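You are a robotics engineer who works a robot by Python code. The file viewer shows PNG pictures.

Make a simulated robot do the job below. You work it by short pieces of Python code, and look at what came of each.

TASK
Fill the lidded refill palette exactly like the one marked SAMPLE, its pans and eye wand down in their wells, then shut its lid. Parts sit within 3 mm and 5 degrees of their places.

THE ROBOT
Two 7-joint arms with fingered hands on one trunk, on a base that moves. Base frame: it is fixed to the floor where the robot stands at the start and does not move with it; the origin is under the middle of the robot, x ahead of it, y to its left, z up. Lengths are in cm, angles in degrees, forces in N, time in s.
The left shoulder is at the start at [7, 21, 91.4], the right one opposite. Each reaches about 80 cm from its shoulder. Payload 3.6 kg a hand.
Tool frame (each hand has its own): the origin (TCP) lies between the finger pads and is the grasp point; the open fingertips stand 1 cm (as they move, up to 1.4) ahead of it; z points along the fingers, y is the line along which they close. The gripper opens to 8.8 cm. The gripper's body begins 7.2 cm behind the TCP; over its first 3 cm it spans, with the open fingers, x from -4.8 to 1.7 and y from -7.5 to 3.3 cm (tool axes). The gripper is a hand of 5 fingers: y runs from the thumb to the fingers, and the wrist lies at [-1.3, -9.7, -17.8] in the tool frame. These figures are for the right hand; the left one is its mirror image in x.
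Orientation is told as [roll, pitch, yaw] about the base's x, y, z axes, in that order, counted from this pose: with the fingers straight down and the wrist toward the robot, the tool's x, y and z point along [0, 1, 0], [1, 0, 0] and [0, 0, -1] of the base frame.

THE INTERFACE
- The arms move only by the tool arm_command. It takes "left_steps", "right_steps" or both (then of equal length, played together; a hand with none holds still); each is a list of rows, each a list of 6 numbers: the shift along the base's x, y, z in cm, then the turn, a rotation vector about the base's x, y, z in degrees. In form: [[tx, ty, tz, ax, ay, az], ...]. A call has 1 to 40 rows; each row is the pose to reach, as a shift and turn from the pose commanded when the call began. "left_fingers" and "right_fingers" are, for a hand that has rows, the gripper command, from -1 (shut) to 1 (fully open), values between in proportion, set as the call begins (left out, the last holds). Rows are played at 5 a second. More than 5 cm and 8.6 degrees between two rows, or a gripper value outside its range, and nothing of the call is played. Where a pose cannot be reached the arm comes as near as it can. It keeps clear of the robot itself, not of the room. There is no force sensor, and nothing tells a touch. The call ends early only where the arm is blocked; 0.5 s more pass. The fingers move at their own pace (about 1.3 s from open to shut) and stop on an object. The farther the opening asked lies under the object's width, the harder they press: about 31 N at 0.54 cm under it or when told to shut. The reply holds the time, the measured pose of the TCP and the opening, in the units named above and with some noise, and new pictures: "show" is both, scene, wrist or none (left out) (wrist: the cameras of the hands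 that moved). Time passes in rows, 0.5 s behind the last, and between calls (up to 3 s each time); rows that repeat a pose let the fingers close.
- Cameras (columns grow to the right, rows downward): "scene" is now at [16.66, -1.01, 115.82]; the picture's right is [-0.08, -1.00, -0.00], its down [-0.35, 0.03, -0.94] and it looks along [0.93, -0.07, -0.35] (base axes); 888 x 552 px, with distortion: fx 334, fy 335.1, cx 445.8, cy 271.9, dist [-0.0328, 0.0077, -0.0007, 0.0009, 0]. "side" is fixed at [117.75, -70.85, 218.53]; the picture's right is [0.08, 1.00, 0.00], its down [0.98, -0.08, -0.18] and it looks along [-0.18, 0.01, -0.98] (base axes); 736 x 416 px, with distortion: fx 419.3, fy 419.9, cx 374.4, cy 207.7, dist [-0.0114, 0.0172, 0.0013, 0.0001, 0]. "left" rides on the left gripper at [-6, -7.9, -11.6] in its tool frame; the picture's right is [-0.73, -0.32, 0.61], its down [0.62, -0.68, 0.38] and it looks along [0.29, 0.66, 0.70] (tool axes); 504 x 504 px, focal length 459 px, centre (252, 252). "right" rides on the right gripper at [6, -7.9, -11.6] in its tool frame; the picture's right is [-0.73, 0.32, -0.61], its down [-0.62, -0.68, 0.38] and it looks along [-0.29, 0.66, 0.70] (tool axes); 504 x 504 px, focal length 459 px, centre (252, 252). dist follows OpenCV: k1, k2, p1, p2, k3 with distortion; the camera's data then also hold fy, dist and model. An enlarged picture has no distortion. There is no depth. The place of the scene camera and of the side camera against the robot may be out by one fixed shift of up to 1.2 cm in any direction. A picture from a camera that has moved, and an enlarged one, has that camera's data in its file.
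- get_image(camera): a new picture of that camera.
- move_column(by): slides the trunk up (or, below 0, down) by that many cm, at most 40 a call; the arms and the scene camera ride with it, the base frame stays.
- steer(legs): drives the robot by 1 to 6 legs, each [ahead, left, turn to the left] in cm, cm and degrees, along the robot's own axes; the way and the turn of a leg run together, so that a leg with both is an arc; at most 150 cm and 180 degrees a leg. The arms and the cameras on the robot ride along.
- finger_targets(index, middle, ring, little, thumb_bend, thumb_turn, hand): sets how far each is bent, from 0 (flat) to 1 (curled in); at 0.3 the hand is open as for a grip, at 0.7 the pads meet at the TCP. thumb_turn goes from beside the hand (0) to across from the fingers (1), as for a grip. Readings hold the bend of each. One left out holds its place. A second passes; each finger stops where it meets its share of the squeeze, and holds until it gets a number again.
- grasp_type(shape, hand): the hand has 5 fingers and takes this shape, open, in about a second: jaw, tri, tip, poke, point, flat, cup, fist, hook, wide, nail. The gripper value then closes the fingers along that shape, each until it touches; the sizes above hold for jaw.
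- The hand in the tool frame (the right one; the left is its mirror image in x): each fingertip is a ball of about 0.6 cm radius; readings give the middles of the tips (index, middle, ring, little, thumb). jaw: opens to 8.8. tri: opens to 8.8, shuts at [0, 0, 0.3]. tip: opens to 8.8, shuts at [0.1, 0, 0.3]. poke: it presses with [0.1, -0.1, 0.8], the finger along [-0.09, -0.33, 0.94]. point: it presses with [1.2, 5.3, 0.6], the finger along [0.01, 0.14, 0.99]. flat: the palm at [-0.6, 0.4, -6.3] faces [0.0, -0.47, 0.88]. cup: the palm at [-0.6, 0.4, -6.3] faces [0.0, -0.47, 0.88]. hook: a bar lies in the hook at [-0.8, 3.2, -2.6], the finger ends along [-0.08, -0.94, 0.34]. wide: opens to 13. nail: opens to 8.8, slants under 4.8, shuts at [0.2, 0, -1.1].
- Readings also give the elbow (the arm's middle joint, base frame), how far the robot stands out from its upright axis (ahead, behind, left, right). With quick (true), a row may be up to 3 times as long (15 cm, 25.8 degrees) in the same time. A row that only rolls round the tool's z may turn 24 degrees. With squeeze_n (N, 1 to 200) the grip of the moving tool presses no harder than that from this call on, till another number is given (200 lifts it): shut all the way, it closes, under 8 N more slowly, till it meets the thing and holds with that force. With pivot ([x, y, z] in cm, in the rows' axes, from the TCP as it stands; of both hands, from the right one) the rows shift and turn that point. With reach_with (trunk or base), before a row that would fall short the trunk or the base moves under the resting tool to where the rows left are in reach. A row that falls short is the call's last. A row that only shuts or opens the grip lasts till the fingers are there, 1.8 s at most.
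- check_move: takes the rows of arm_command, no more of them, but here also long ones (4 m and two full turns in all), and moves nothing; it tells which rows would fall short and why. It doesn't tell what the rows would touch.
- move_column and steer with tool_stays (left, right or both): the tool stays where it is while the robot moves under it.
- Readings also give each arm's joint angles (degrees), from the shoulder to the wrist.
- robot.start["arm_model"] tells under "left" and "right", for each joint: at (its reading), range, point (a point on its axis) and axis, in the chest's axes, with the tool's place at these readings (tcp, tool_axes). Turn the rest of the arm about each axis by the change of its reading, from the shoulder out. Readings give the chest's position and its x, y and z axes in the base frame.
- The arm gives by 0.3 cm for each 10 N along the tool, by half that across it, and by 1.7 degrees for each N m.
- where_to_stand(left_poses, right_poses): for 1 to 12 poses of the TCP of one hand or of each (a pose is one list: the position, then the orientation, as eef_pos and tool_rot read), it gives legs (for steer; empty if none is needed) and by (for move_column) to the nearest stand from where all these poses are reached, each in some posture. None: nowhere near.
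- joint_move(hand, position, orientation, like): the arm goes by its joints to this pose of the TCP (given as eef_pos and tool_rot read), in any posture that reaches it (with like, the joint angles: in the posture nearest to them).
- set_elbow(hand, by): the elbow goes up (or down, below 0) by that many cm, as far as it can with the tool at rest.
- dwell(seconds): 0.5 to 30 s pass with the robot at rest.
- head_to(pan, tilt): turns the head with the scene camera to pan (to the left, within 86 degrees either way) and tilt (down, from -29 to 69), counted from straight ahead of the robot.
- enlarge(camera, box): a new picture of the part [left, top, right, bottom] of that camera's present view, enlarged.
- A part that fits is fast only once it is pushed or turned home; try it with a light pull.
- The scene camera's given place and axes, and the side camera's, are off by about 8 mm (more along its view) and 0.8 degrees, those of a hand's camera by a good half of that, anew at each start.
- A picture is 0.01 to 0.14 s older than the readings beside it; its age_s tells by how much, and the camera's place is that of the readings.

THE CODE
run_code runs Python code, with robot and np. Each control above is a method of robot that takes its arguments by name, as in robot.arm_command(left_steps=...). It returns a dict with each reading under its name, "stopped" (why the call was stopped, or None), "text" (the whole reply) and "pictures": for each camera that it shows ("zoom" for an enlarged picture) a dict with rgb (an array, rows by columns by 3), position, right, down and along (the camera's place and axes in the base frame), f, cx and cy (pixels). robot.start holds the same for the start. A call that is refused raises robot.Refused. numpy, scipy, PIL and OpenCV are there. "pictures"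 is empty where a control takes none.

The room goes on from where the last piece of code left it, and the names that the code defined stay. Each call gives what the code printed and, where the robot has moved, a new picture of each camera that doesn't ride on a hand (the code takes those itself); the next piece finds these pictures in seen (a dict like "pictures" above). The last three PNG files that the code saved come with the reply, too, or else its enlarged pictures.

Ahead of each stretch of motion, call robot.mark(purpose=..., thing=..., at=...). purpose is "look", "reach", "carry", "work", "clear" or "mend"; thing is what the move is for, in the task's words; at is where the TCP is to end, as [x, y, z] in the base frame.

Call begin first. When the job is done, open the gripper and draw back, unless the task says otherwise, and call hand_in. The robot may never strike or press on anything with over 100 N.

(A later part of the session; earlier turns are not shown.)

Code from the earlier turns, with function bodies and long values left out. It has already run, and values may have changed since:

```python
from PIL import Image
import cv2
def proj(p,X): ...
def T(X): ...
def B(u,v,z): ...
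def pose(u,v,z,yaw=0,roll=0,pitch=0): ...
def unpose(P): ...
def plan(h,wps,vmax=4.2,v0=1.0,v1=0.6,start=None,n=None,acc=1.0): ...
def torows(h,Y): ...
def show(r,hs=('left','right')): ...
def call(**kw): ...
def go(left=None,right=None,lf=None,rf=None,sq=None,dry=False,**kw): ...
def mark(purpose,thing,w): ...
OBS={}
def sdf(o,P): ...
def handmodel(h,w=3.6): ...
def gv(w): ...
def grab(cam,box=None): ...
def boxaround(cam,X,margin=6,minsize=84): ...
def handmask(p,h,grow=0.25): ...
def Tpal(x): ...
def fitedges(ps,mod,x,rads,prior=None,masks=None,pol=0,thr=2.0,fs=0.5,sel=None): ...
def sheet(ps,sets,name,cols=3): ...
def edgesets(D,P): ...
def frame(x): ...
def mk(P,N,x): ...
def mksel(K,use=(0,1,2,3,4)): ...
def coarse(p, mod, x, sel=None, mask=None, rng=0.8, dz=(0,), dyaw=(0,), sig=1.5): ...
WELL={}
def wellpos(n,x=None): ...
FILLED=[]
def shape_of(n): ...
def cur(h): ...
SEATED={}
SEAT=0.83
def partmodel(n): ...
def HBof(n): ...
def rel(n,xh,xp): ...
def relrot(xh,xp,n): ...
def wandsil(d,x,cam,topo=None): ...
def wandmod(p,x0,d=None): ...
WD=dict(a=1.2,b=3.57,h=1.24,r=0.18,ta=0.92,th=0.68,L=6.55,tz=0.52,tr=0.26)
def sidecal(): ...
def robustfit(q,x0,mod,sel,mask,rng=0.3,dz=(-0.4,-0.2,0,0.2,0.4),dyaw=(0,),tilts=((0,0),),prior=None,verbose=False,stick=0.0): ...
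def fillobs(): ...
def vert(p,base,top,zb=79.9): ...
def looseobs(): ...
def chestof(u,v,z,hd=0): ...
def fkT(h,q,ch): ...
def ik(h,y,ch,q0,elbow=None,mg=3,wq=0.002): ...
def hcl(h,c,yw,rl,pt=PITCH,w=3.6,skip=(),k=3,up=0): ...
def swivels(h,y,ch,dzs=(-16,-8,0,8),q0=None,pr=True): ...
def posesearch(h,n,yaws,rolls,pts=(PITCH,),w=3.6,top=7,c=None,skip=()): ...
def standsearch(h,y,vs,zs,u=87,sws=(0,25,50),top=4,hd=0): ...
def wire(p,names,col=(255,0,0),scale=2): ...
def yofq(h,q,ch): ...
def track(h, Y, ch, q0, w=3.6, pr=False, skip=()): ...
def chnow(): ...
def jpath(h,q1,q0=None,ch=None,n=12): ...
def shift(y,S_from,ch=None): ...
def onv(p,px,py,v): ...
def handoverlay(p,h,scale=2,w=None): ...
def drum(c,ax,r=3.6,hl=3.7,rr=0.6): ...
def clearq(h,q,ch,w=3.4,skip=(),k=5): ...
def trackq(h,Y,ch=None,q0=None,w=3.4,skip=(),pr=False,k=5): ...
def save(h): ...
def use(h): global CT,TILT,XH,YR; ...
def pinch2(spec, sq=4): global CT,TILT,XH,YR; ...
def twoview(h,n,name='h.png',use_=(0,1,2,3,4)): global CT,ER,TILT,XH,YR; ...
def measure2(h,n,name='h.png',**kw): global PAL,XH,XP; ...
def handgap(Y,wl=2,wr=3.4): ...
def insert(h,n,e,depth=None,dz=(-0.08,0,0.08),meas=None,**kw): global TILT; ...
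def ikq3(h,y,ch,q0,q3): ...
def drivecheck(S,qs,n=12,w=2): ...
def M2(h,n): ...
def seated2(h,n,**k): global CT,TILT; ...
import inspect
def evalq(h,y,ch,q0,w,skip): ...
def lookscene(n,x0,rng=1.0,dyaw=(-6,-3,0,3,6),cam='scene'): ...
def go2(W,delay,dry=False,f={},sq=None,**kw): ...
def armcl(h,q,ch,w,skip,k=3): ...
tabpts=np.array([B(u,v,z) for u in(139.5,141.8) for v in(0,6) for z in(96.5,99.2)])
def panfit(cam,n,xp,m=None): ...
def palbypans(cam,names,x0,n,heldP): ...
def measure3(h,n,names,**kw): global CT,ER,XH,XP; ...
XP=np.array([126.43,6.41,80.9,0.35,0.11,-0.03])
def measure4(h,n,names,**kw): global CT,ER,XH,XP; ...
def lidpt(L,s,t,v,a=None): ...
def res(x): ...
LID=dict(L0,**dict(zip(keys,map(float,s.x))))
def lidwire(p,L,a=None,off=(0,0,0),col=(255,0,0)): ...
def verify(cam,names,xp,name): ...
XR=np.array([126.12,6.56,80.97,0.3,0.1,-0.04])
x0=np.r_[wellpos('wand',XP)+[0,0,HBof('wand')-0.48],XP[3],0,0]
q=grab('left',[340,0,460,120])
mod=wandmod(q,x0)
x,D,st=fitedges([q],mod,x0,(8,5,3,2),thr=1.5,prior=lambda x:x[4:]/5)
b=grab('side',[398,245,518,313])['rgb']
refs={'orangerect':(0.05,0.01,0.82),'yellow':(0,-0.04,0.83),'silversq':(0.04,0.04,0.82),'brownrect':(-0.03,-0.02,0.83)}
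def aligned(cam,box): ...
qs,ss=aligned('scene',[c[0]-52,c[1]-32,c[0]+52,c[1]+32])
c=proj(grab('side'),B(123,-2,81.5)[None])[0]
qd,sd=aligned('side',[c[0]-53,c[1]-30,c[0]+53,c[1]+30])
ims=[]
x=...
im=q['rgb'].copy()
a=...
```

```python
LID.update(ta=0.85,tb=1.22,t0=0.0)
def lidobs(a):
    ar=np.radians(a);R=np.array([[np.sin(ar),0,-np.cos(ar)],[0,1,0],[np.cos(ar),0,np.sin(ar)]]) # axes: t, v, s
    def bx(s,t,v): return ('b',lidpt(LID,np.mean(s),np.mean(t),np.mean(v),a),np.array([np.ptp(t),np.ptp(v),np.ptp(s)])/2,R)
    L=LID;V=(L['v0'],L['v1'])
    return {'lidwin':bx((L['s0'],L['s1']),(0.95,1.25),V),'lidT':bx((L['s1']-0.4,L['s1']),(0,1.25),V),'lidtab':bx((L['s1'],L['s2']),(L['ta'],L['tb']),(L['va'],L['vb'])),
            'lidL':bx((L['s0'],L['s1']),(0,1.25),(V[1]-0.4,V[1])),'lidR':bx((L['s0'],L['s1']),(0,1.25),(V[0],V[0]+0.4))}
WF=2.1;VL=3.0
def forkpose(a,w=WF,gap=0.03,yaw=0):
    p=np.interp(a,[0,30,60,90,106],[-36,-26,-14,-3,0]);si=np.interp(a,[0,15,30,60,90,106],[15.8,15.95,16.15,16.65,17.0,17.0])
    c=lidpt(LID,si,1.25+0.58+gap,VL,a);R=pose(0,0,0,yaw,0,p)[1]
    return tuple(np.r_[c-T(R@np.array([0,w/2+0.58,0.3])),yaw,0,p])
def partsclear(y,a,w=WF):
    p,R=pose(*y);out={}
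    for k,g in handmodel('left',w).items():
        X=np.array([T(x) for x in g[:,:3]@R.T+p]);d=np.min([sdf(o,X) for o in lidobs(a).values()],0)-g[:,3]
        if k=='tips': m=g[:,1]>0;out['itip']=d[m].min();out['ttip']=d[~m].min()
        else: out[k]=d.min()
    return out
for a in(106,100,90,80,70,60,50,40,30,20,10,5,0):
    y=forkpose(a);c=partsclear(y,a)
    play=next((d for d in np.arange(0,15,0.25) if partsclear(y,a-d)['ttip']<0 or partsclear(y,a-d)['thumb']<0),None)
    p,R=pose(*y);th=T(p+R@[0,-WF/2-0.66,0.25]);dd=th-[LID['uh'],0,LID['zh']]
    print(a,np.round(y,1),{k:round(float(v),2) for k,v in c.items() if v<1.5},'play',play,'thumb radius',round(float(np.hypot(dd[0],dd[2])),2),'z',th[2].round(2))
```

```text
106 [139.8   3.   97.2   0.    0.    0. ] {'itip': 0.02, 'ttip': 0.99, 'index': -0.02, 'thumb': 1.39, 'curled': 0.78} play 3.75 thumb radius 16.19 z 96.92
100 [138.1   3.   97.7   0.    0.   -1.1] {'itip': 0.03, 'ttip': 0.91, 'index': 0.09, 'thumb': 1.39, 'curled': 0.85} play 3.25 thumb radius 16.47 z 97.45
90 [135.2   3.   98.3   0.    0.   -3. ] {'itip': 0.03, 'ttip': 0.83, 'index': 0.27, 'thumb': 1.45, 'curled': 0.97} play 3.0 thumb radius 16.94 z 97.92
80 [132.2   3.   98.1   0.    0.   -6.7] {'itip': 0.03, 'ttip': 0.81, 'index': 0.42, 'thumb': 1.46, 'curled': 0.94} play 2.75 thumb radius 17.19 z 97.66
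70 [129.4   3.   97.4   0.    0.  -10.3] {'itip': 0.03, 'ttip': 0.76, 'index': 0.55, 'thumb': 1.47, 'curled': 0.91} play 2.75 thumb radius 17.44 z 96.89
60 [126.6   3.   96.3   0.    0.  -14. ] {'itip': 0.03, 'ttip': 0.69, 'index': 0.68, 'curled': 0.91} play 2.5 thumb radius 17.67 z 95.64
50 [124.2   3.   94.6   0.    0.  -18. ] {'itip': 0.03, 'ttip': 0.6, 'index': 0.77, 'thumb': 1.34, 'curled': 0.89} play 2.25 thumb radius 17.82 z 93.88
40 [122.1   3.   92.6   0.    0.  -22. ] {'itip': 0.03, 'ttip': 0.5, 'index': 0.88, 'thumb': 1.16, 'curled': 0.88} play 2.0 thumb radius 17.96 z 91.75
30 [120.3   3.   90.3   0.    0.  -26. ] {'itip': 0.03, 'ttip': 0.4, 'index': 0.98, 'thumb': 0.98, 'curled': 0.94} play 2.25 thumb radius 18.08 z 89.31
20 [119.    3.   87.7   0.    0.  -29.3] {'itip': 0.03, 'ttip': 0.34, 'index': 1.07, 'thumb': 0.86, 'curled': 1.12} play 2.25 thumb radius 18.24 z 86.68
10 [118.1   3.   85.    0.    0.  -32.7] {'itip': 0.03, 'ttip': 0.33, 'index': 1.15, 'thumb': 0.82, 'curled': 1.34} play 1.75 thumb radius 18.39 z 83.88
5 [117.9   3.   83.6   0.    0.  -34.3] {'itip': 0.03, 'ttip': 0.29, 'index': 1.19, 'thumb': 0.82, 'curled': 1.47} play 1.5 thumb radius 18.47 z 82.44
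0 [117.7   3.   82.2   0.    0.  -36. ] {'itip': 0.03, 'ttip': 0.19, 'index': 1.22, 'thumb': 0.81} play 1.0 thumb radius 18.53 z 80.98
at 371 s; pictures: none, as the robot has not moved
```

```python
OBS.update(lidobs(106.1));LIDN=tuple(lidobs(0))
pl=unpose(cur('left'));hv=(140.4,3.0,100.6,0,0,0)
wl=[(pl[0],pl[1],85.5,pl[3],10.7,-2.3),(126,7.3,93,-38,7,-2),(132,5,100.5,-18,3,-1),(138,3.4,102,-4,0,0),hv]
Y=go(left=wl,dry=True,v0=0.6,vmax=3.8);q=trackq('left',Y['left'],w=3.1,skip=('in_red',),pr=True)
handgap({'left':Y['left'],'right':[unpose(cur('right'))]*len(Y['left'])},3.1,3.1)
Ya=np.array([(140.4,3,98.5,0,0,0),(140.3,3,97.2,0,0,0)]+[forkpose(a) for a in np.arange(106,-1,-5.3)])
q=trackq('left',Ya,q0=q,w=2.1,skip=LIDN,pr=True);handgap({'left':Ya,'right':[unpose(cur('right'))]*len(Ya)},2.1,3.1)
```

```text
14 rows; left hand would fall short: row 12, 13, 14 (row 12: joint 2 at its end (1 is at the shoulder); short by 0.7 cm and 1.0 degrees; no clear posture reaches the last pose from here; it does with the base 10.0 cm ahead and 0.0 to the left; it does with the tool turned by [-27.0, -12.0, 0.0] degrees about the base axes; with reach_with the robot looks for a place from which the rows are in reach)
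0 [124.1   8.2  82.9 -51.3  10.8  -2.3] [58, 10, -94, 77, 29, -45, 35] 0.0 [(0.72, 'in_blacksq', 'tips'), (0.87, 'in_green', 'tips'), (0.88, 'in_tan', 'tips')]
1 [124.1   8.2  84.4 -51.3  10.7  -2.3] [60, 11, -93, 80, 30, -46, 35] 0.0 [(1.81, 'in_blacksq', 'tips'), (1.9, 'in_green', 'tips'), (1.95, 'in_goldsq', 'tips')]
2 [124.2   8.2  86.8 -50.6  10.5  -2.3] [62, 12, -92, 83, 32, -50, 35] 0.0 [(4.05, 'in_blacksq', 'tips'), (4.09, 'in_green', 'tips'), (4.14, 'in_goldsq', 'tips')]
3 [124.8   7.9  89.8 -45.6   9.   -2.2] [64, 11, -90, 85, 34, -55, 39] 0.0 [(7.05, 'in_green', 'tips'), (7.07, 'in_blacksq', 'tips'), (7.19, 'in_blue', 'tips')]
4 [125.7   7.4  92.2 -39.7   7.4  -2. ] [66, 10, -87, 85, 35, -60, 43] 0.0 [(9.0, 'palette', 'tips'), (9.0, 'table', 'tips'), (9.56, 'in_blue', 'tips')]
5 [126.9   6.9  94.9 -33.8   6.1  -1.8] [68, 8, -84, 83, 36, -65, 46] 0.0 [(8.89, 'lidT', 'curled'), (9.0, 'palette', 'tips'), (9.0, 'table', 'tips')]
6 [128.6   6.2  97.5 -27.9   4.9  -1.6] [70, 5, -82, 78, 38, -68, 49] 0.0 [(7.79, 'lidT', 'curled'), (8.74, 'lidwin', 'curled'), (8.81, 'lidtab', 'curled')]
7 [130.6   5.5  99.6 -22.    3.8  -1.2] [72, 1, -80, 72, 39, -71, 51] 0.0 [(6.82, 'lidT', 'tips'), (7.57, 'lidtab', 'curled'), (7.77, 'lidwin', 'tips')]
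8 [132.7   4.8 100.8 -16.1   2.6  -0.9] [74, -4, -78, 63, 39, -71, 52] 0.0 [(5.19, 'lidT', 'tips'), (5.93, 'lidtab', 'tips'), (6.12, 'lidwin', 'tips')]
9 [135.    4.1 101.6 -10.3   1.   -0.4] [76, -9, -77, 51, 40, -70, 53] 0.0 [(3.83, 'lidT', 'tips'), (4.2, 'lidtab', 'tips'), (4.63, 'lidwin', 'tips')]
10 [137.1   3.6 102.   -5.7   0.1  -0. ] [78, -16, -75, 36, 41, -66, 51] 0.0 [(3.11, 'lidtab', 'tips'), (3.3, 'lidT', 'tips'), (3.78, 'lidwin', 'tips')]
11 [138.9   3.2 101.7  -2.3   0.    0. ] [83, -22, -89, 22, 56, -58, 52] 0.63 [(2.55, 'lidtab', 'tips'), (3.16, 'lidT', 'tips'), (3.32, 'lidwin', 'tips')]
12 [140.    3.1 100.9  -0.7   0.    0. ] [82, -22, -90, 21, 55, -56, 54] 1.47 [(1.94, 'lidtab', 'tips'), (2.7, 'lidT', 'tips'), (2.73, 'lidwin', 'tips')]
13 [140.4   3.  100.6  -0.    0.    0. ] [82, -22, -90, 21, 55, -56, 54] 1.83 [(1.71, 'lidtab', 'tips'), (2.49, 'lidT', 'tips'), (2.49, 'lidwin', 'tips')]
left 14 worst [(0.72, 'in_blacksq', 'tips', 0), (0.87, 'in_green', 'tips', 0), (0.88, 'in_tan', 'tips', 0), (0.96, 'in_goldsq', 'tips', 0), (1.45, 'in_white', 'tips', 0)] end q [82, -22, -90, 21, 55, -56, 54] [106.  24. 121.]
gap between hands 9.1 12
0 [140.4   3.   98.5   0.    0.    0. ] [79, -22, -90, 20, 52, -54, 55] 2.04 [(6.23, 'wall', 'curled'), (9.0, 'palette', 'tips'), (9.0, 'table', 'tips')]
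1 [140.3   3.   97.2   0.    0.    0. ] [78, -22, -90, 20, 51, -53, 56] 2.14 [(6.4, 'wall', 'curled'), (7.99, 'basebottle', 'tips'), (9.0, 'palette', 'tips')]
2 [139.8   3.   97.2   0.    0.    0. ] [78, -22, -90, 20, 51, -53, 56] 1.86 [(6.67, 'wall', 'curled'), (7.95, 'basebottle', 'tips'), (9.0, 'palette', 'tips')]
3 [138.3   3.   97.7   0.    0.   -1. ] [78, -22, -90, 23, 50, -56, 58] 0.77 [(7.47, 'wall', 'curled'), (8.4, 'basebottle', 'tips'), (9.0, 'palette', 'tips')]
4 [136.8   3.   98.    0.    0.   -2. ] [79, -20, -91, 30, 48, -60, 63] 0.0 [(8.58, 'wall', 'curled'), (8.97, 'basebottle', 'tips'), (9.0, 'palette', 'tips')]
5 [135.2   3.   98.3   0.    0.   -3. ] [79, -15, -93, 43, 45, -65, 70] 0.0 [(9.0, 'palette', 'tips'), (9.0, 'table', 'tips'), (9.82, 'basebottle', 'tips')]
6 [133.7   3.   98.2   0.    0.   -4.9] [79, -11, -94, 53, 42, -68, 77] 0.0 [(9.0, 'palette', 'tips'), (9.0, 'table', 'tips'), (10.66, 'basebottle', 'tips')]
7 [132.1   3.   98.1   0.    0.   -6.8] [79, -9, -96, 60, 38, -71, 82] 0.0 [(9.0, 'palette', 'tips'), (9.0, 'table', 'tips'), (11.53, 'basebottle', 'tips')]
8 [130.5   3.   97.8   0.    0.   -8.8] [79, -7, -97, 67, 35, -73, 87] 0.0 [(9.0, 'palette', 'tips'), (9.0, 'table', 'tips'), (12.42, 'basebottle', 'tips')]
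9 [129.    3.   97.3   0.    0.  -10.7] [78, -6, -98, 72, 32, -76, 91] 0.0 [(9.0, 'palette', 'tips'), (9.0, 'table', 'tips'), (12.24, 'card', 'cam')]
10 [127.6   3.   96.8   0.    0.  -12.7] [77, -6, -100, 76, 29, -78, 95] 0.0 [(9.0, 'palette', 'tips'), (9.0, 'table', 'tips'), (12.16, 'card', 'cam')]
11 [126.2   3.   96.    0.    0.  -14.7] [77, -5, -103, 79, 27, -80, 99] 0.0 [(9.0, 'palette', 'tips'), (9.0, 'table', 'tips'), (12.29, 'card', 'cam')]
12 [124.9   3.   95.2   0.    0.  -16.8] [81, -7, -110, 82, 28, -80, 107] 0.0 [(9.0, 'palette', 'tips'), (9.0, 'table', 'tips'), (11.9, 'in_tan', 'tips')]
13 [123.7   3.   94.2   0.    0.  -18.9] [84, -10, -117, 84, 30, -80, 115] 0.0 [(9.0, 'palette', 'tips'), (9.0, 'table', 'tips'), (10.88, 'in_silversq', 'tips')]
14 [122.5   3.   93.1   0.    0.  -21. ] [87, -13, -123, 85, 32, -80, 123] 0.0 [(9.0, 'palette', 'tips'), (9.0, 'table', 'tips'), (9.74, 'in_silversq', 'tips')]
15 [121.5   3.   92.    0.    0.  -23.2] [89, -17, -130, 85, 33, -80, 130] 0.0 [(8.51, 'in_silversq', 'tips'), (8.98, 'in_wand', 'tips'), (9.0, 'palette', 'tips')]
16 [120.6   3.   90.7   0.    0.  -25.3] [90, -21, -136, 85, 35, -80, 136] 0.0 [(7.21, 'in_silversq', 'tips'), (7.77, 'in_wand', 'tips'), (8.14, 'in_tan', 'tips')]
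17 [119.8   3.   89.4   0.    0.  -27.2] [88, -22, -138, 85, 33, -80, 139] 0.63 [(5.88, 'in_silversq', 'tips'), (6.63, 'in_wand', 'tips'), (6.95, 'in_blacksq', 'tips')]
18 [119.1   3.   88.1   0.    0.  -28.9] [86, -22, -139, 84, 30, -80, 140] 1.3 [(4.5, 'in_silversq', 'tips'), (5.5, 'in_wand', 'tips'), (5.76, 'in_blacksq', 'tips')]
19 [118.6   3.   86.6   0.    0.  -30.7] [83, -22, -140, 82, 27, -80, 140] 1.89 [(3.08, 'in_silversq', 'tips'), (4.41, 'in_wand', 'tips'), (4.67, 'in_blacksq', 'tips')]
20 [118.2   3.   85.2   0.    0.  -32.5] [79, -22, -141, 79, 24, -80, 141] 2.38 [(1.66, 'in_silversq', 'tips'), (3.48, 'in_wand', 'tips'), (3.66, 'in_tan', 'tips')]
21 [117.9   3.   83.7   0.    0.  -34.2] [75, -22, -142, 76, 21, -80, 140] 2.76 [(0.62, 'in_silversq', 'tips'), (2.55, 'in_tan', 'tips'), (2.84, 'in_wand', 'tips')]
22 [117.7   3.   82.2   0.    0.  -36. ] [70, -22, -143, 71, 17, -80, 140] 2.98 [(-0.15, 'in_silversq', 'tips'), (1.43, 'palette', 'curled'), (2.0, 'in_tan', 'tips')]
left 23 worst [(-0.15, 'in_silversq', 'tips', 22), (1.43, 'palette', 'curled', 22), (2.0, 'in_tan', 'tips', 22), (2.1, 'in_wand', 'tips', 22), (2.27, 'in_yellow', 'tips', 22)] end q [70, -22, -143, 71, 17, -80, 140] [104.  25. 114.]
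gap between hands 7.5 5
at 371 s; pictures: scene, side
```

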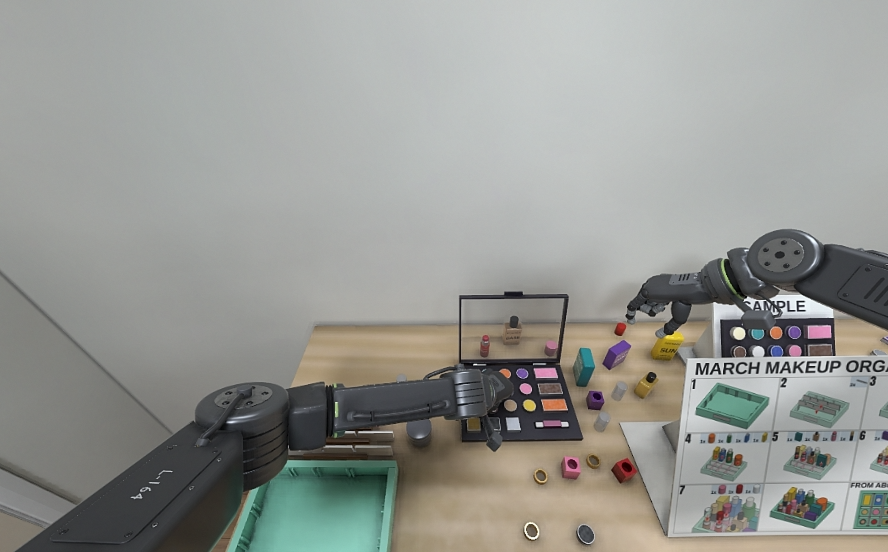

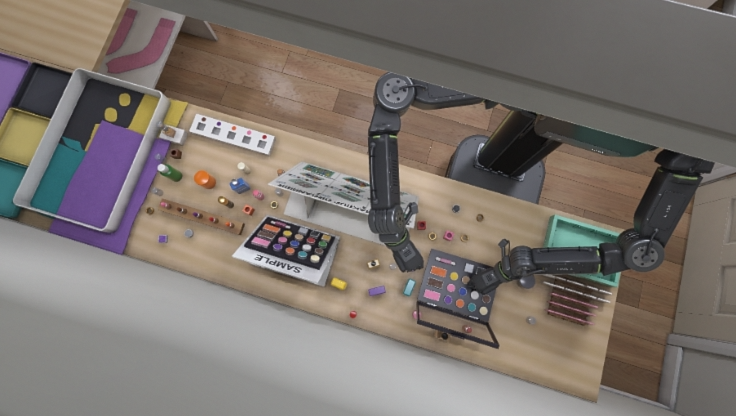

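```python
hv=(140.4,3.0,100.6,0,0,0)
wr=[(130,-8,104.5,32,0,-2),(137,1,103,8,0,-0.5),hv]
Yr=plan('right',wr);q=trackq('right',Yr,w=3.1,pr=True)
q=trackq('right',Ya,q0=q,w=2.1,skip=LIDN,pr=True)
c=robot.check_move(right_steps=torows('right',np.vstack([Yr,Ya])));print([l for l in c['text'].split('\n') if 'fingertips' not in l])
```

```text
0 [125.3 -15.2 104.8  50.5   0.2  -3. ] [101, 69, -111, 91, 120, -47, -42] 0.0 [(5.72, 'card', 'thumb'), (9.0, 'palette', 'tips'), (9.0, 'table', 'tips')]
1 [126.  -14.  104.8  47.4   0.2  -2.8] [102, 68, -112, 93, 117, -44, -36] 0.0 [(6.56, 'card', 'thumb'), (9.0, 'palette', 'tips'), (9.0, 'table', 'tips')]
2 [127.2 -12.1 104.7  42.7   0.1  -2.6] [104, 65, -114, 94, 111, -41, -25] 0.0 [(8.17, 'card', 'thumb'), (9.0, 'palette', 'tips'), (9.0, 'table', 'tips')]
3 [128.8  -9.7 104.6  36.5   0.   -2.3] [106, 60, -117, 95, 102, -37, -8] 0.0 [(9.0, 'palette', 'tips'), (9.0, 'table', 'tips'), (10.01, 'card', 'flange')]
4 [130.6  -7.2 104.4  29.9   0.   -1.9] [107, 55, -119, 95, 93, -35, 9] 0.0 [(9.0, 'palette', 'tips'), (9.0, 'table', 'tips'), (9.22, 'lidT', 'tips')]
5 [132.3  -4.6 104.2  23.4   0.   -1.5] [106, 49, -120, 93, 84, -36, 26] 0.0 [(7.71, 'lidT', 'tips'), (8.53, 'lidwin', 'tips'), (8.83, 'lidR', 'tips')]
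6 [134.1  -2.  103.8  16.9   0.   -1.1] [105, 42, -120, 90, 77, -38, 40] 0.0 [(6.22, 'lidT', 'tips'), (6.84, 'lidtab', 'tips'), (6.96, 'lidwin', 'tips')]
7 [136.    0.1 103.3  10.9   0.   -0.7] [104, 36, -119, 85, 74, -41, 50] 0.0 [(4.91, 'lidtab', 'tips'), (4.92, 'lidT', 'tips'), (5.51, 'lidwin', 'tips')]
8 [137.7   1.5 102.7   6.3   0.   -0.4] [102, 31, -119, 79, 73, -43, 55] 0.0 [(3.63, 'lidtab', 'tips'), (4.0, 'lidT', 'tips'), (4.36, 'lidwin', 'tips')]
9 [139.1   2.3 101.7   2.9   0.   -0.2] [100, 27, -119, 74, 73, -44, 57] 0.0 [(2.47, 'lidtab', 'tips'), (3.21, 'lidT', 'tips'), (3.26, 'lidwin', 'tips')]
10 [140.    2.8 100.9   0.9   0.   -0.1] [99, 24, -119, 70, 74, -44, 58] 0.0 [(1.97, 'lidtab', 'tips'), (2.75, 'lidT', 'tips'), (2.75, 'lidwin', 'tips')]
11 [140.4   3.  100.6   0.    0.   -0. ] [98, 23, -119, 68, 74, -44, 58] 0.0 [(1.86, 'lidtab', 'tips'), (2.35, 'lidT', 'tips'), (2.61, 'lidwin', 'tips')]
right 12 worst [(1.86, 'lidtab', 'tips', 11), (2.35, 'lidT', 'tips', 11), (2.61, 'lidwin', 'tips', 11), (4.9, 'wall', 'curled', 11), (5.72, 'card', 'thumb', 0)] end q [98, 23, -119, 68, 74, -44, 58] [108. -14. 128.]
0 [140.4   3.   98.5   0.    0.    0. ] [96, 22, -119, 67, 72, -42, 60] 0.0 [(4.9, 'wall', 'curled'), (8.82, 'basebottle', 'tips'), (9.0, 'palette', 'tips')]
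1 [140.3   3.   97.2   0.    0.    0. ] [94, 22, -120, 66, 71, -41, 61] 0.0 [(5.0, 'wall', 'curled'), (7.52, 'basebottle', 'tips'), (9.0, 'palette', 'tips')]
2 [139.8   3.   97.2   0.    0.    0. ] [95, 23, -120, 68, 70, -42, 62] 0.0 [(5.46, 'wall', 'curled'), (7.5, 'basebottle', 'tips'), (9.0, 'palette', 'tips')]
3 [138.3   3.   97.7   0.    0.   -1. ] [97, 25, -121, 75, 65, -43, 68] 0.0 [(7.0, 'wall', 'curled'), (8.19, 'basebottle', 'tips'), (9.0, 'palette', 'tips')]
4 [136.8   3.   98.    0.    0.   -2. ] [98, 28, -121, 81, 60, -44, 74] 0.0 [(8.58, 'wall', 'curled'), (8.97, 'basebottle', 'tips'), (9.0, 'palette', 'tips')]
5 [135.2   3.   98.3   0.    0.   -3. ] [99, 30, -121, 87, 55, -46, 79] 0.0 [(9.0, 'palette', 'tips'), (9.0, 'table', 'tips'), (9.82, 'basebottle', 'tips')]
6 [133.7   3.   98.2   0.    0.   -4.9] [99, 33, -121, 93, 48, -48, 84] 0.0 [(9.0, 'palette', 'tips'), (9.0, 'table', 'tips'), (10.66, 'basebottle', 'tips')]
7 [132.1   3.   98.1   0.    0.   -6.8] [98, 35, -121, 99, 42, -51, 90] 0.0 [(9.0, 'palette', 'tips'), (9.0, 'table', 'tips'), (11.53, 'basebottle', 'tips')]
8 [130.5   3.   97.8   0.    0.   -8.8] [97, 37, -121, 104, 36, -54, 94] 0.0 [(9.0, 'palette', 'tips'), (9.0, 'table', 'tips'), (12.42, 'basebottle', 'tips')]
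9 [129.    3.   97.3   0.    0.  -10.7] [96, 39, -121, 108, 31, -57, 98] 0.0 [(9.0, 'palette', 'tips'), (9.0, 'table', 'tips'), (12.13, 'card', 'fore')]
10 [127.6   3.   96.8   0.    0.  -12.7] [95, 40, -121, 112, 25, -59, 102] 0.0 [(9.0, 'palette', 'tips'), (9.0, 'table', 'tips'), (11.73, 'card', 'fore')]
11 [126.2   3.   96.    0.    0.  -14.7] [93, 41, -122, 115, 19, -62, 105] 0.0 [(9.0, 'palette', 'tips'), (9.0, 'table', 'tips'), (11.33, 'card', 'fore')]
12 [124.9   3.   95.2   0.    0.  -16.8] [90, 42, -122, 118, 14, -65, 108] 0.0 [(9.0, 'palette', 'tips'), (9.0, 'table', 'tips'), (10.98, 'card', 'fore')]
13 [123.7   3.   94.2   0.    0.  -18.9] [88, 42, -123, 120, 8, -68, 111] 0.0 [(9.0, 'palette', 'tips'), (9.0, 'table', 'tips'), (10.73, 'card', 'fore')]
14 [122.5   3.   93.1   0.    0.  -21. ] [85, 42, -124, 121, 2, -71, 113] 0.0 [(9.0, 'palette', 'tips'), (9.0, 'table', 'tips'), (9.74, 'in_silversq', 'tips')]
15 [121.5   3.   92.    0.    0.  -23.2] [82, 42, -125, 121, -3, -74, 116] 0.0 [(8.51, 'in_silversq', 'tips'), (8.98, 'in_wand', 'tips'), (9.0, 'palette', 'tips')]
16 [120.6   3.   90.7   0.    0.  -25.3] [79, 42, -126, 121, -9, -77, 118] 0.0 [(7.21, 'in_silversq', 'tips'), (7.77, 'in_wand', 'tips'), (8.14, 'in_tan', 'tips')]
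17 [119.8   3.   89.4   0.    0.  -27.2] [76, 41, -128, 120, -13, -79, 120] 0.0 [(5.88, 'in_silversq', 'tips'), (6.62, 'in_wand', 'tips'), (7.0, 'in_blacksq', 'tips')]
18 [119.1   3.   88.1   0.    0.  -28.9] [71, 41, -125, 118, -19, -80, 120] 0.0 [(4.6, 'in_silversq', 'tips'), (5.56, 'in_wand', 'tips'), (5.93, 'in_blacksq', 'tips')]
19 [118.6   3.   86.6   0.    0.  -30.7] [64, 42, -121, 116, -24, -80, 118] 0.0 [(3.4, 'in_silversq', 'tips'), (4.65, 'in_wand', 'tips'), (5.02, 'in_blacksq', 'tips')]
20 [118.2   3.   85.2   0.    0.  -32.5] [59, 42, -118, 113, -29, -80, 118] 0.0 [(2.4, 'in_silversq', 'tips'), (4.0, 'in_wand', 'tips'), (4.35, 'in_blacksq', 'tips')]
21 [117.9   3.   83.7   0.    0.  -34.2] [55, 41, -117, 110, -34, -80, 120] 0.0 [(1.86, 'in_silversq', 'tips'), (3.29, 'in_wand', 'tips'), (3.64, 'palette', 'curled')]
22 [117.7   3.   82.2   0.    0.  -36. ] [51, 40, -116, 106, -37, -80, 121] 0.0 [(0.43, 'in_silversq', 'tips'), (2.25, 'palette', 'curled'), (2.57, 'ring2', 'thumb')]
right 23 worst [(0.43, 'in_silversq', 'tips', 22), (2.25, 'palette', 'curled', 22), (2.57, 'ring2', 'thumb', 22), (2.6, 'in_wand', 'tips', 22), (3.47, 'in_tan', 'tips', 22)] end q [51, 40, -116, 106, -37, -80, 121] [ 97. -22. 108.]
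['every row is in reach']
at 371 s; pictures: scene, side
```

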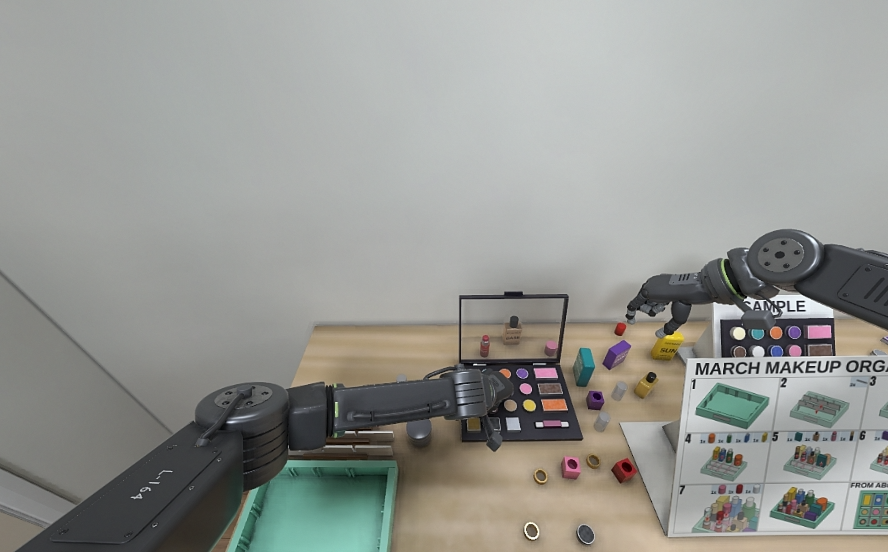

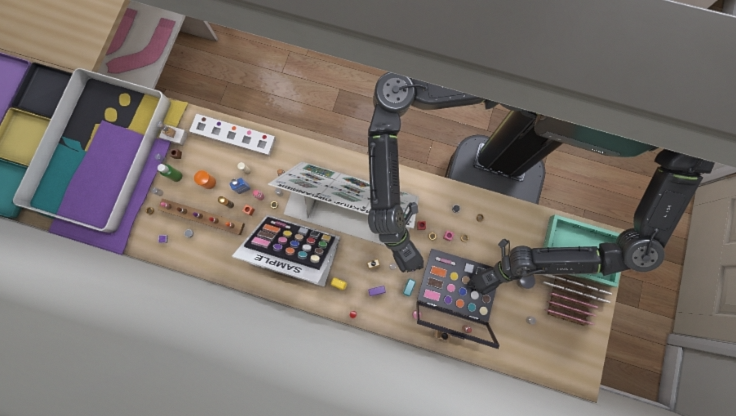

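```python
def forkpose(a,w=WF,gap=0.03):
    p=np.interp(a,[0,30,60,90,106],[-35,-25,-14,-3,0]);si=np.interp(a,[0,15,30,60,90,106],[15.85,16.0,16.2,16.65,17.0,17.0]);yaw=np.interp(a,[0,70,106],[16,4,4])
    c=lidpt(LID,si,1.25+0.58+gap,3.0+0.025*yaw,a);R=pose(0,0,0,yaw,0,p)[1]
    return tuple(map(float,np.r_[c-T(R@np.array([0,w/2+0.58,0.3])),yaw,0,p]))
def partsclear(y,a,w=WF):
    p,R=pose(*y);out={}
    for k,g in handmodel('right',w).items():
        X=np.array([T(x) for x in g[:,:3]@R.T+p]);d=np.min([sdf(o,X) for o in lidobs(a).values()],0)-g[:,3]
        if k=='tips': m=g[:,1]>0;out['itip']=d[m].min();out['ttip']=d[~m].min()
        else: out[k]=d.min()
    return out
for a in(106,90,60,40,20,10,5,0):
    y=forkpose(a);c=partsclear(y,a)
    play=next((d for d in np.arange(0,15,0.25) if partsclear(y,a-d)['ttip']<0 or partsclear(y,a-d)['thumb']<0),None)
    p,R=pose(*y);th=T(p+R@[0,-WF/2-0.66,0.25]);dd=th-[LID['uh'],0,LID['zh']]
    print(a,np.round(y,1),{k:round(float(v),2) for k,v in c.items() if v<1.2},'play',play,'thumb radius',round(float(np.hypot(dd[0],dd[2])),2),th.round(2))
hv=(140.3,3.0,100.6,4,0,0);wr=[(130,-8,104.5,33,0,-2),(137,1,103,11,0,-0.5),hv]
pl=unpose(cur('left'));wl=[(pl[0],pl[1],85.5,pl[3],10.7,-2.3),(123.3,11.5,93,-55,9,-2.5),(121,22,101,-64,7,-3),(118,33,104,-72,5,-3)]
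Y=go2({'left':wl,'right':wr},{'right':4},dry=True,v0=0.6,vmax=3.8)
trackq('left',Y['left'],w=3.1,skip=('in_red',));q=trackq('right',Y['right'],w=3.1);handgap(Y,3.1,3.1)
Ya=np.array([(140.3,3,98.5,4,0,0),(140.3,3,97.2,4,0,0)]+[forkpose(a) for a in np.arange(106,-1,-5.3)])
q=trackq('right',Ya,q0=q,w=2.1,skip=LIDN+tuple(k for k in OBS if k.startswith('in_')),pr=True);handgap({'right':Ya,'left':[wl[-1]]*len(Ya)},3.1,2.1)
```

```text
106 [139.8   3.   97.2   4.    0.    0. ] {'itip': 0.02, 'ttip': 0.98, 'index': -0.03, 'curled': 0.79} play 3.75 thumb radius 16.19 [138.14   2.87  96.92]
90 [135.2   3.   98.3   4.    0.   -3. ] {'itip': 0.03, 'ttip': 0.82, 'index': 0.27, 'curled': 0.97} play 3.0 thumb radius 16.94 [133.52   2.87  97.92]
60 [126.6   3.   96.3   5.7   0.  -14. ] {'itip': 0.03, 'ttip': 0.67, 'index': 0.68, 'curled': 0.9} play 2.25 thumb radius 17.66 [125.04   2.82  95.64]
40 [122.1   3.   92.7   9.1   0.  -21.3] {'itip': 0.03, 'ttip': 0.48, 'index': 0.88, 'thumb': 1.13, 'curled': 0.89} play 2.0 thumb radius 18.0 [120.57   2.73  91.81]
20 [119.    3.   87.8  12.6   0.  -28.3] {'itip': 0.03, 'ttip': 0.32, 'index': 1.08, 'thumb': 0.82, 'curled': 1.16} play 2.0 thumb radius 18.27 [117.64   2.67  86.75]
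10 [118.1   3.   85.   14.3   0.  -31.7] {'itip': 0.03, 'ttip': 0.32, 'index': 1.16, 'thumb': 0.76} play 1.5 thumb radius 18.39 [116.83   2.65  83.94]
5 [117.8   3.   83.6  15.1   0.  -33.3] {'itip': 0.03, 'ttip': 0.22, 'index': 1.2, 'thumb': 0.75} play 1.0 thumb radius 18.46 [116.6    2.64  82.49]
0 [117.7   3.   82.2  16.    0.  -35. ] {'itip': 0.03, 'ttip': 0.12, 'thumb': 0.72} play 0.75 thumb radius 18.51 [116.49   2.64  81.03]
16 rows; every row is in reach
left 16 worst [(0.73, 'in_blacksq', 'tips', 0), (0.88, 'in_green', 'tips', 0), (0.9, 'in_tan', 'tips', 0), (0.97, 'in_goldsq', 'tips', 0), (1.46, 'in_white', 'tips', 0)] end q [77, 65, -83, 118, 93, -50, -24] [ 95.  65. 122.]
right 16 worst [(1.8, 'lidtab', 'tips', 15), (2.41, 'lidT', 'tips', 15), (2.56, 'lidwin', 'tips', 15), (4.93, 'wall', 'curled', 15), (5.39, 'card', 'thumb', 0)] end q [98, 24, -119, 68, 76, -42, 53] [108. -14. 128.]
gap between hands 21.0 2
0 [140.3   3.   98.5   4.    0.    0. ] [96, 23, -120, 67, 75, -40, 54] 0.0 [(4.93, 'wall', 'curled'), (8.82, 'basebottle', 'tips'), (9.0, 'palette', 'tips')]
1 [140.3   3.   97.2   4.    0.    0. ] [95, 22, -121, 66, 74, -39, 55] 0.0 [(4.93, 'wall', 'curled'), (7.52, 'basebottle', 'tips'), (9.0, 'palette', 'tips')]
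2 [139.8   3.   97.2   4.    0.    0. ] [95, 23, -121, 68, 73, -39, 57] 0.0 [(5.39, 'wall', 'curled'), (7.5, 'basebottle', 'tips'), (9.0, 'palette', 'tips')]
3 [138.3   3.   97.7   4.    0.   -1. ] [97, 26, -121, 75, 67, -40, 63] 0.0 [(6.93, 'wall', 'curled'), (8.19, 'basebottle', 'tips'), (9.0, 'palette', 'tips')]
4 [136.8   3.   98.    4.    0.   -2. ] [98, 29, -122, 81, 61, -41, 69] 0.0 [(8.51, 'wall', 'curled'), (8.97, 'basebottle', 'tips'), (9.0, 'palette', 'tips')]
5 [135.2   3.   98.3   4.    0.   -3. ] [99, 31, -122, 87, 56, -43, 74] 0.0 [(9.0, 'palette', 'tips'), (9.0, 'table', 'tips'), (9.82, 'basebottle', 'tips')]
6 [133.7   3.   98.2   4.    0.   -4.9] [99, 34, -121, 93, 49, -45, 80] 0.0 [(9.0, 'palette', 'tips'), (9.0, 'table', 'tips'), (10.66, 'basebottle', 'tips')]
7 [132.1   3.   98.1   4.    0.   -6.8] [98, 36, -121, 99, 42, -47, 85] 0.0 [(9.0, 'palette', 'tips'), (9.0, 'table', 'tips'), (11.53, 'basebottle', 'tips')]
8 [130.6   3.   97.8   4.    0.   -8.8] [97, 38, -120, 104, 36, -50, 90] 0.0 [(9.0, 'palette', 'tips'), (9.0, 'table', 'tips'), (12.08, 'card', 'fore')]
9 [129.    3.   97.3   4.2   0.  -10.7] [96, 40, -120, 108, 30, -53, 94] 0.0 [(9.0, 'palette', 'tips'), (9.0, 'table', 'tips'), (11.56, 'card', 'fore')]
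10 [127.6   3.   96.8   5.1   0.  -12.7] [94, 42, -120, 112, 24, -54, 97] 0.0 [(9.0, 'palette', 'tips'), (9.0, 'table', 'tips'), (11.06, 'card', 'fore')]
11 [126.2   3.   96.    6.    0.  -14.6] [92, 44, -120, 115, 18, -56, 99] 0.0 [(9.0, 'palette', 'tips'), (9.0, 'table', 'tips'), (10.66, 'card', 'fore')]
12 [124.9   3.   95.2   6.9   0.  -16.6] [89, 46, -121, 118, 12, -58, 102] 0.0 [(9.0, 'palette', 'tips'), (9.0, 'table', 'tips'), (10.38, 'card', 'fore')]
13 [123.7   3.   94.2   7.8   0.  -18.5] [87, 47, -121, 119, 5, -59, 104] 0.0 [(9.0, 'palette', 'tips'), (9.0, 'table', 'tips'), (10.25, 'card', 'fore')]
14 [122.5   3.   93.2   8.7   0.  -20.5] [84, 48, -122, 121, -1, -60, 106] 0.0 [(9.0, 'palette', 'tips'), (9.0, 'table', 'tips'), (10.25, 'card', 'fore')]
15 [121.5   3.   92.    9.6   0.  -22.4] [81, 48, -123, 121, -8, -61, 109] 0.0 [(9.0, 'palette', 'tips'), (9.0, 'table', 'tips'), (10.28, 'card', 'fore')]
16 [120.6   3.   90.8  10.5   0.  -24.3] [78, 48, -123, 121, -14, -62, 111] 0.0 [(9.0, 'palette', 'tips'), (9.0, 'table', 'tips'), (9.94, 'pinkcube', 'tips')]
17 [119.8   3.   89.5  11.5   0.  -26.2] [75, 48, -124, 120, -20, -63, 113] 0.0 [(8.76, 'pinkcube', 'tips'), (9.0, 'palette', 'tips'), (9.0, 'table', 'tips')]
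18 [119.1   3.   88.1  12.4   0.  -27.9] [72, 48, -125, 118, -26, -63, 116] 0.0 [(7.59, 'ring2', 'tips'), (7.72, 'pinkcube', 'thumb'), (8.04, 'palette', 'curled')]
19 [118.6   3.   86.7  13.3   0.  -29.7] [69, 47, -125, 116, -31, -64, 119] 0.0 [(6.21, 'ring2', 'tips'), (6.59, 'palette', 'curled'), (6.67, 'pinkcube', 'thumb')]
20 [118.2   3.   85.2  14.2   0.  -31.5] [66, 47, -126, 114, -36, -64, 122] 0.0 [(4.92, 'ring2', 'thumb'), (5.11, 'palette', 'curled'), (5.83, 'pinkcube', 'thumb')]
21 [117.9   3.   83.7  15.1   0.  -33.2] [63, 45, -127, 110, -41, -65, 125] 0.0 [(3.56, 'ring2', 'thumb'), (3.62, 'palette', 'curled'), (4.85, 'pinkcube', 'curled')]
22 [117.7   3.   82.2  16.    0.  -35. ] [61, 44, -127, 106, -46, -65, 128] 0.0 [(2.16, 'palette', 'curled'), (2.38, 'ring2', 'thumb'), (3.83, 'pinkcube', 'curled')]
right 23 worst [(2.16, 'palette', 'curled', 22), (2.38, 'ring2', 'thumb', 22), (3.83, 'pinkcube', 'curled', 22), (3.9, 'table', 'curled', 22), (4.4, 'ring1', 'cam', 22)] end q [61, 44, -127, 106, -46, -65, 128] [ 98. -23. 112.]
gap between hands 19.0 8
at 371 s; pictures: scene, side
```

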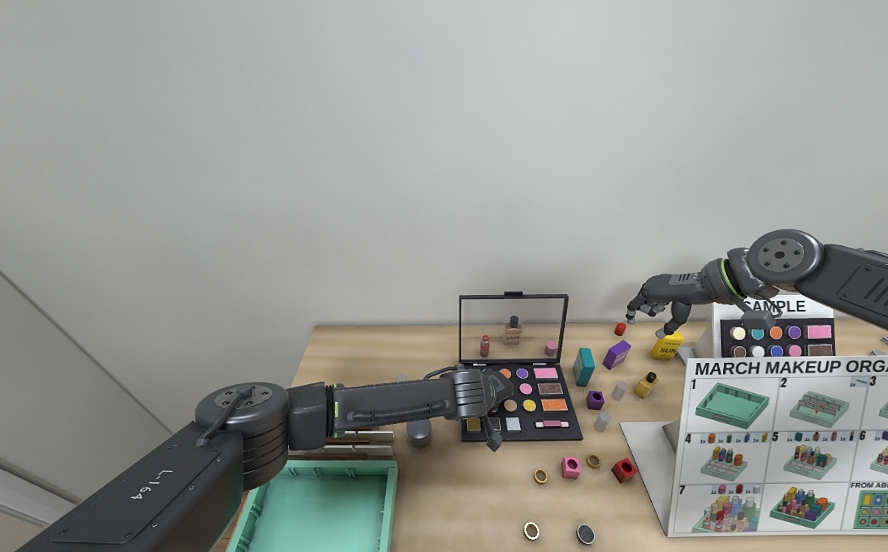

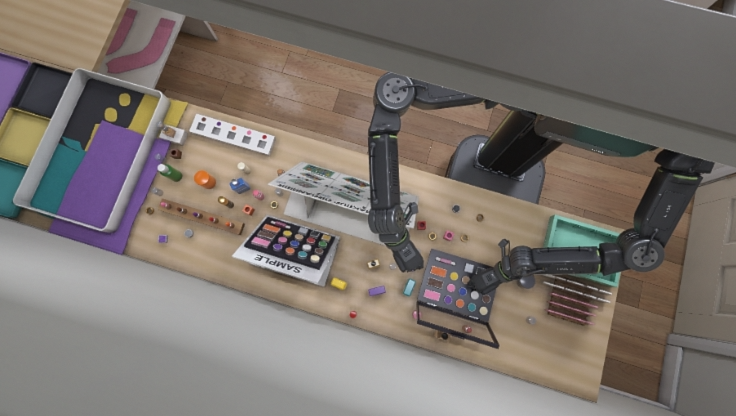

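```python
mark('reach','lid',hv)
r=go2({'left':wl,'right':wr},{'right':4},v0=0.6,vmax=3.8)
pr_=grab('right');pl_=grab('left');qt=grab('right',boxaround('right',tabpts,8))
Image.fromarray(np.hstack([lidwire(pr_,LID),lidwire(qt,LID),lidwire(pl_,LID)])).save('z0.png')
XL=np.array([126.15,6.35,81.02,0.15,0.1,-0.08])
verify('left',['cream','brown','green','goldsq','teal','white','red','blacksq'],XL,'h.png')
c=proj(grab('scene'),B(126,3,81.5)[None])[0];Image.fromarray(grab('scene',[c[0]-80,c[1]-50,c[0]+80,c[1]+50])['rgb']).save('h2.png')
```

```text
left [118.1   33.   103.93 -71.68   4.71  -2.87] w 3.21 elbow [ 95.05  64.85 122.81] q [78.8, 64.8, -84.7, 118.6, 93.0, -48.7, -22.4]
right [140.2    2.97 100.79   4.28  -0.12   0.16] w 3.08 elbow [107.25 -14.14 129.18] q [100.3, 23.7, -122.7, 70.0, 77.7, -40.0, 54.6]
t 376.0 chest [ 72.31  17.65 125.39] stopped None
left cream top minus well [-0.14, 0.11, 1.0] turn [-0.5, 1.3, 0.0] (87, 76, 0.31)
left brown top minus well [-0.01, -0.04, 0.86] turn [-0.3, -0.2, 0.0] (131, 131, 0.1)
left green top minus well [-0.06, -0.04, 0.89] turn [-0.3, -0.1, 0.0] (130, 128, 0.12)
left goldsq top minus well [-0.0, 0.02, 0.83] turn [-0.0, -0.2, -0.1] (150, 150, 0.19)
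left teal top minus well [-0.06, 0.03, 0.88] turn [-0.3, -0.2, 0.0] (128, 127, 0.14)
left white top minus well [0.04, -0.13, 0.74] turn [-0.5, -0.4, 0.0] (85, 85, 0.16)
left red top minus well [-0.05, -0.08, 0.86] turn [-0.4, -0.1, 0.0] (128, 127, 0.1)
left blacksq top minus well [-0.04, 0.02, 0.89] turn [0.3, -0.2, -0.9] (150, 145, 0.15)
at 376 s; pictures: scene, side, z0.png, h.png, h2.png
```

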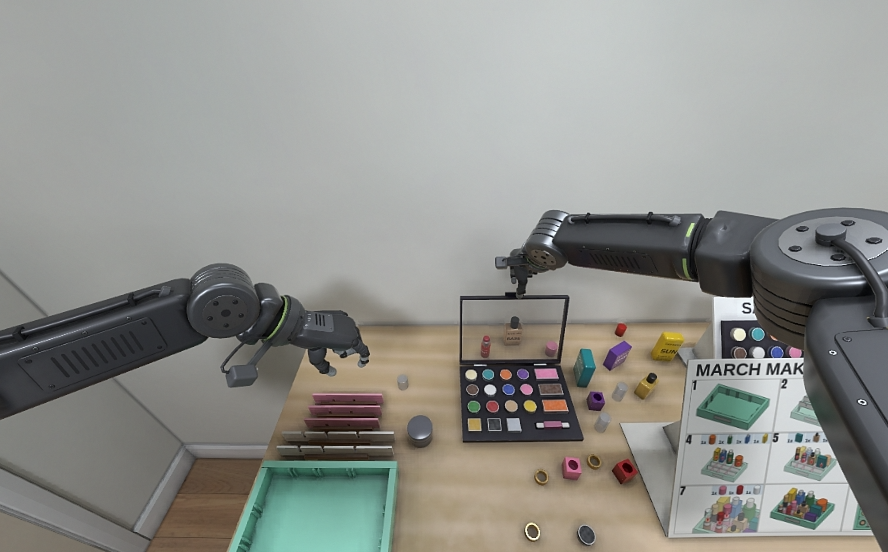

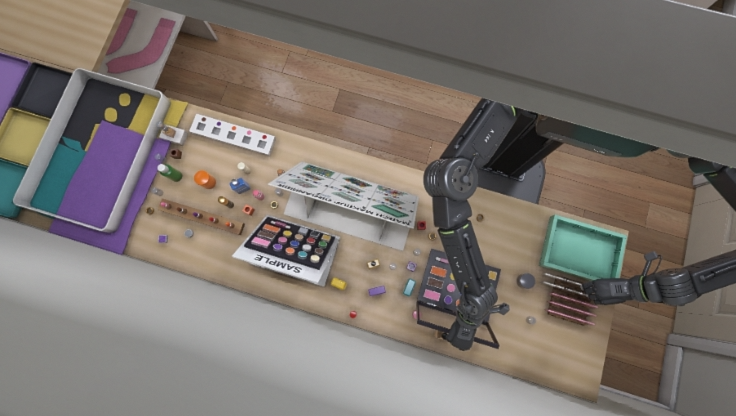

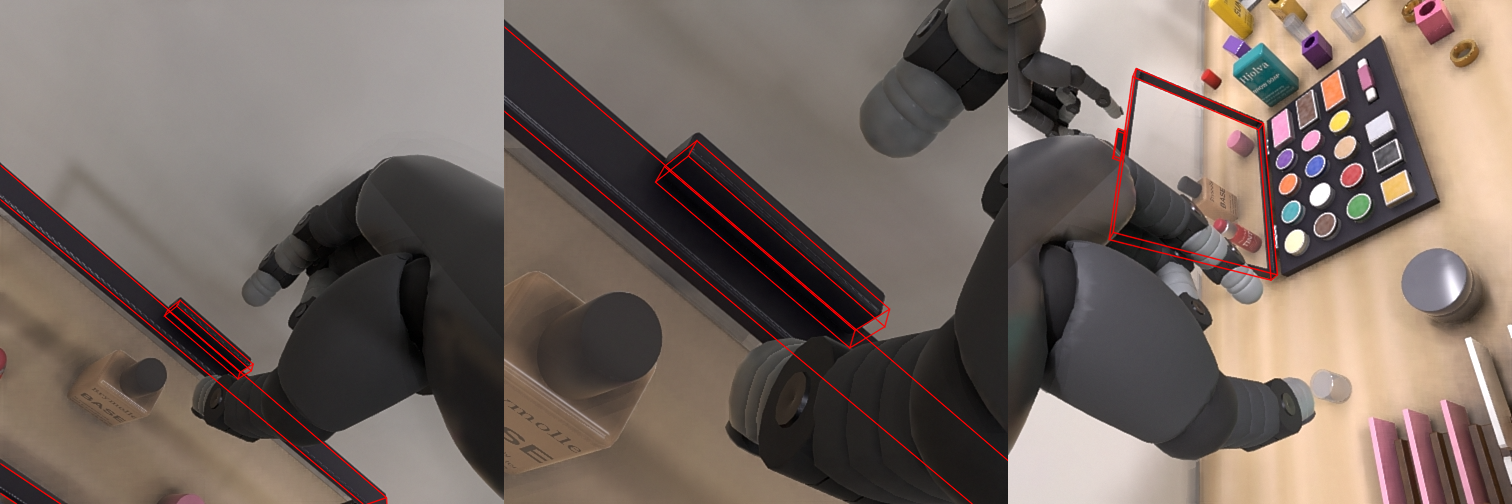

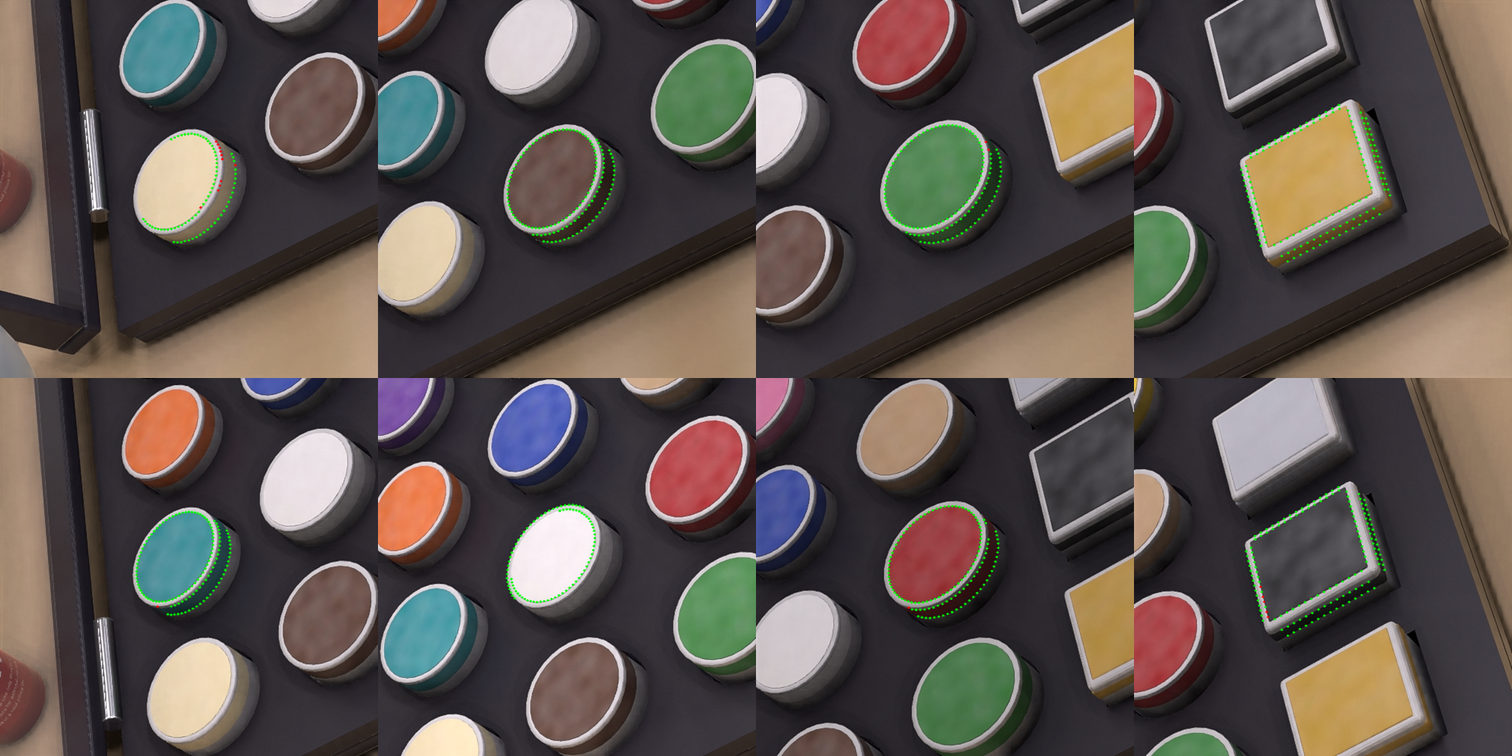

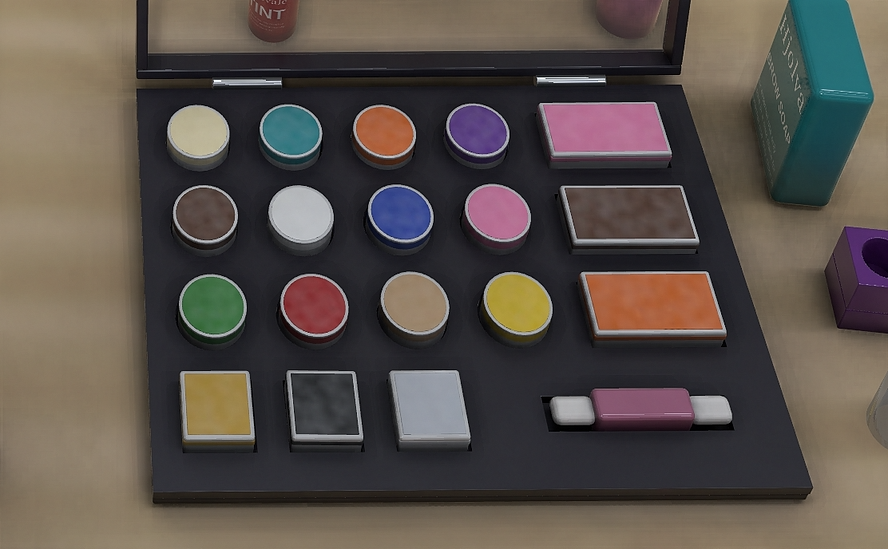

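```python
mark('reach','lid',(140.35,3,97.2))
r=go(right=[(140.35,3.0,97.2,4,0,0)],v0=1.0,v1=0.5,acc=0.5)
ims=[grab('right')]
y65=forkpose(65);mark('work','lid',y65)
As=[106,106,104.5,101.5,97,91.5,85.5,79.5,74,69.5,66.5,65]
Y=np.array([forkpose(a,gap=g) for a,g in zip(As,[0.35,0.1]+[0.03]*10)])
r=call(right_steps=torows('right',Y),right_fingers=gv(2.1));show(r,['right']);print(r['right_fingertips'],np.round(y65,2))
pr_=grab('right');pl_=grab('left')
c=proj(pl_,B(*y65[:3])[None])[0];b0=np.clip(c-50,0,404);ql_=grab('left',[*b0,*(b0+100)])
Image.fromarray(np.vstack([np.hstack([ims[0]['rgb'],lidwire(pr_,LID,65)]),np.hstack([lidwire(pl_,LID,65),lidwire(ql_,LID,65)])])).save('h.png')
```

```text
right [140.47   2.94  97.1    3.71  -0.09   0.12] w 3.08 elbow [107.97 -13.03 127.07] q [97.0, 21.7, -124.9, 67.0, 75.9, -36.7, 57.1]
t 377.4 chest [ 72.2   17.7  125.25] stopped None
right [128.06   2.94  97.07   4.64  -0.11 -11.82] w 2.36 elbow [103.08 -22.27 126.26] q [96.5, 41.6, -122.0, 111.7, 26.4, -54.1, 97.1]
t 380.3 chest [ 72.27  17.61 125.08] stopped None
[[0.0, 1.74, 0.28], [-0.68, -0.22, -3.87], [-2.11, -0.59, -4.7], [-3.15, -0.7, -5.21], [0.01, -1.8, 0.21]] [127.97   2.98  96.92   4.86   0.   -12.17]
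at 380 s; pictures: scene, side, h.png
```

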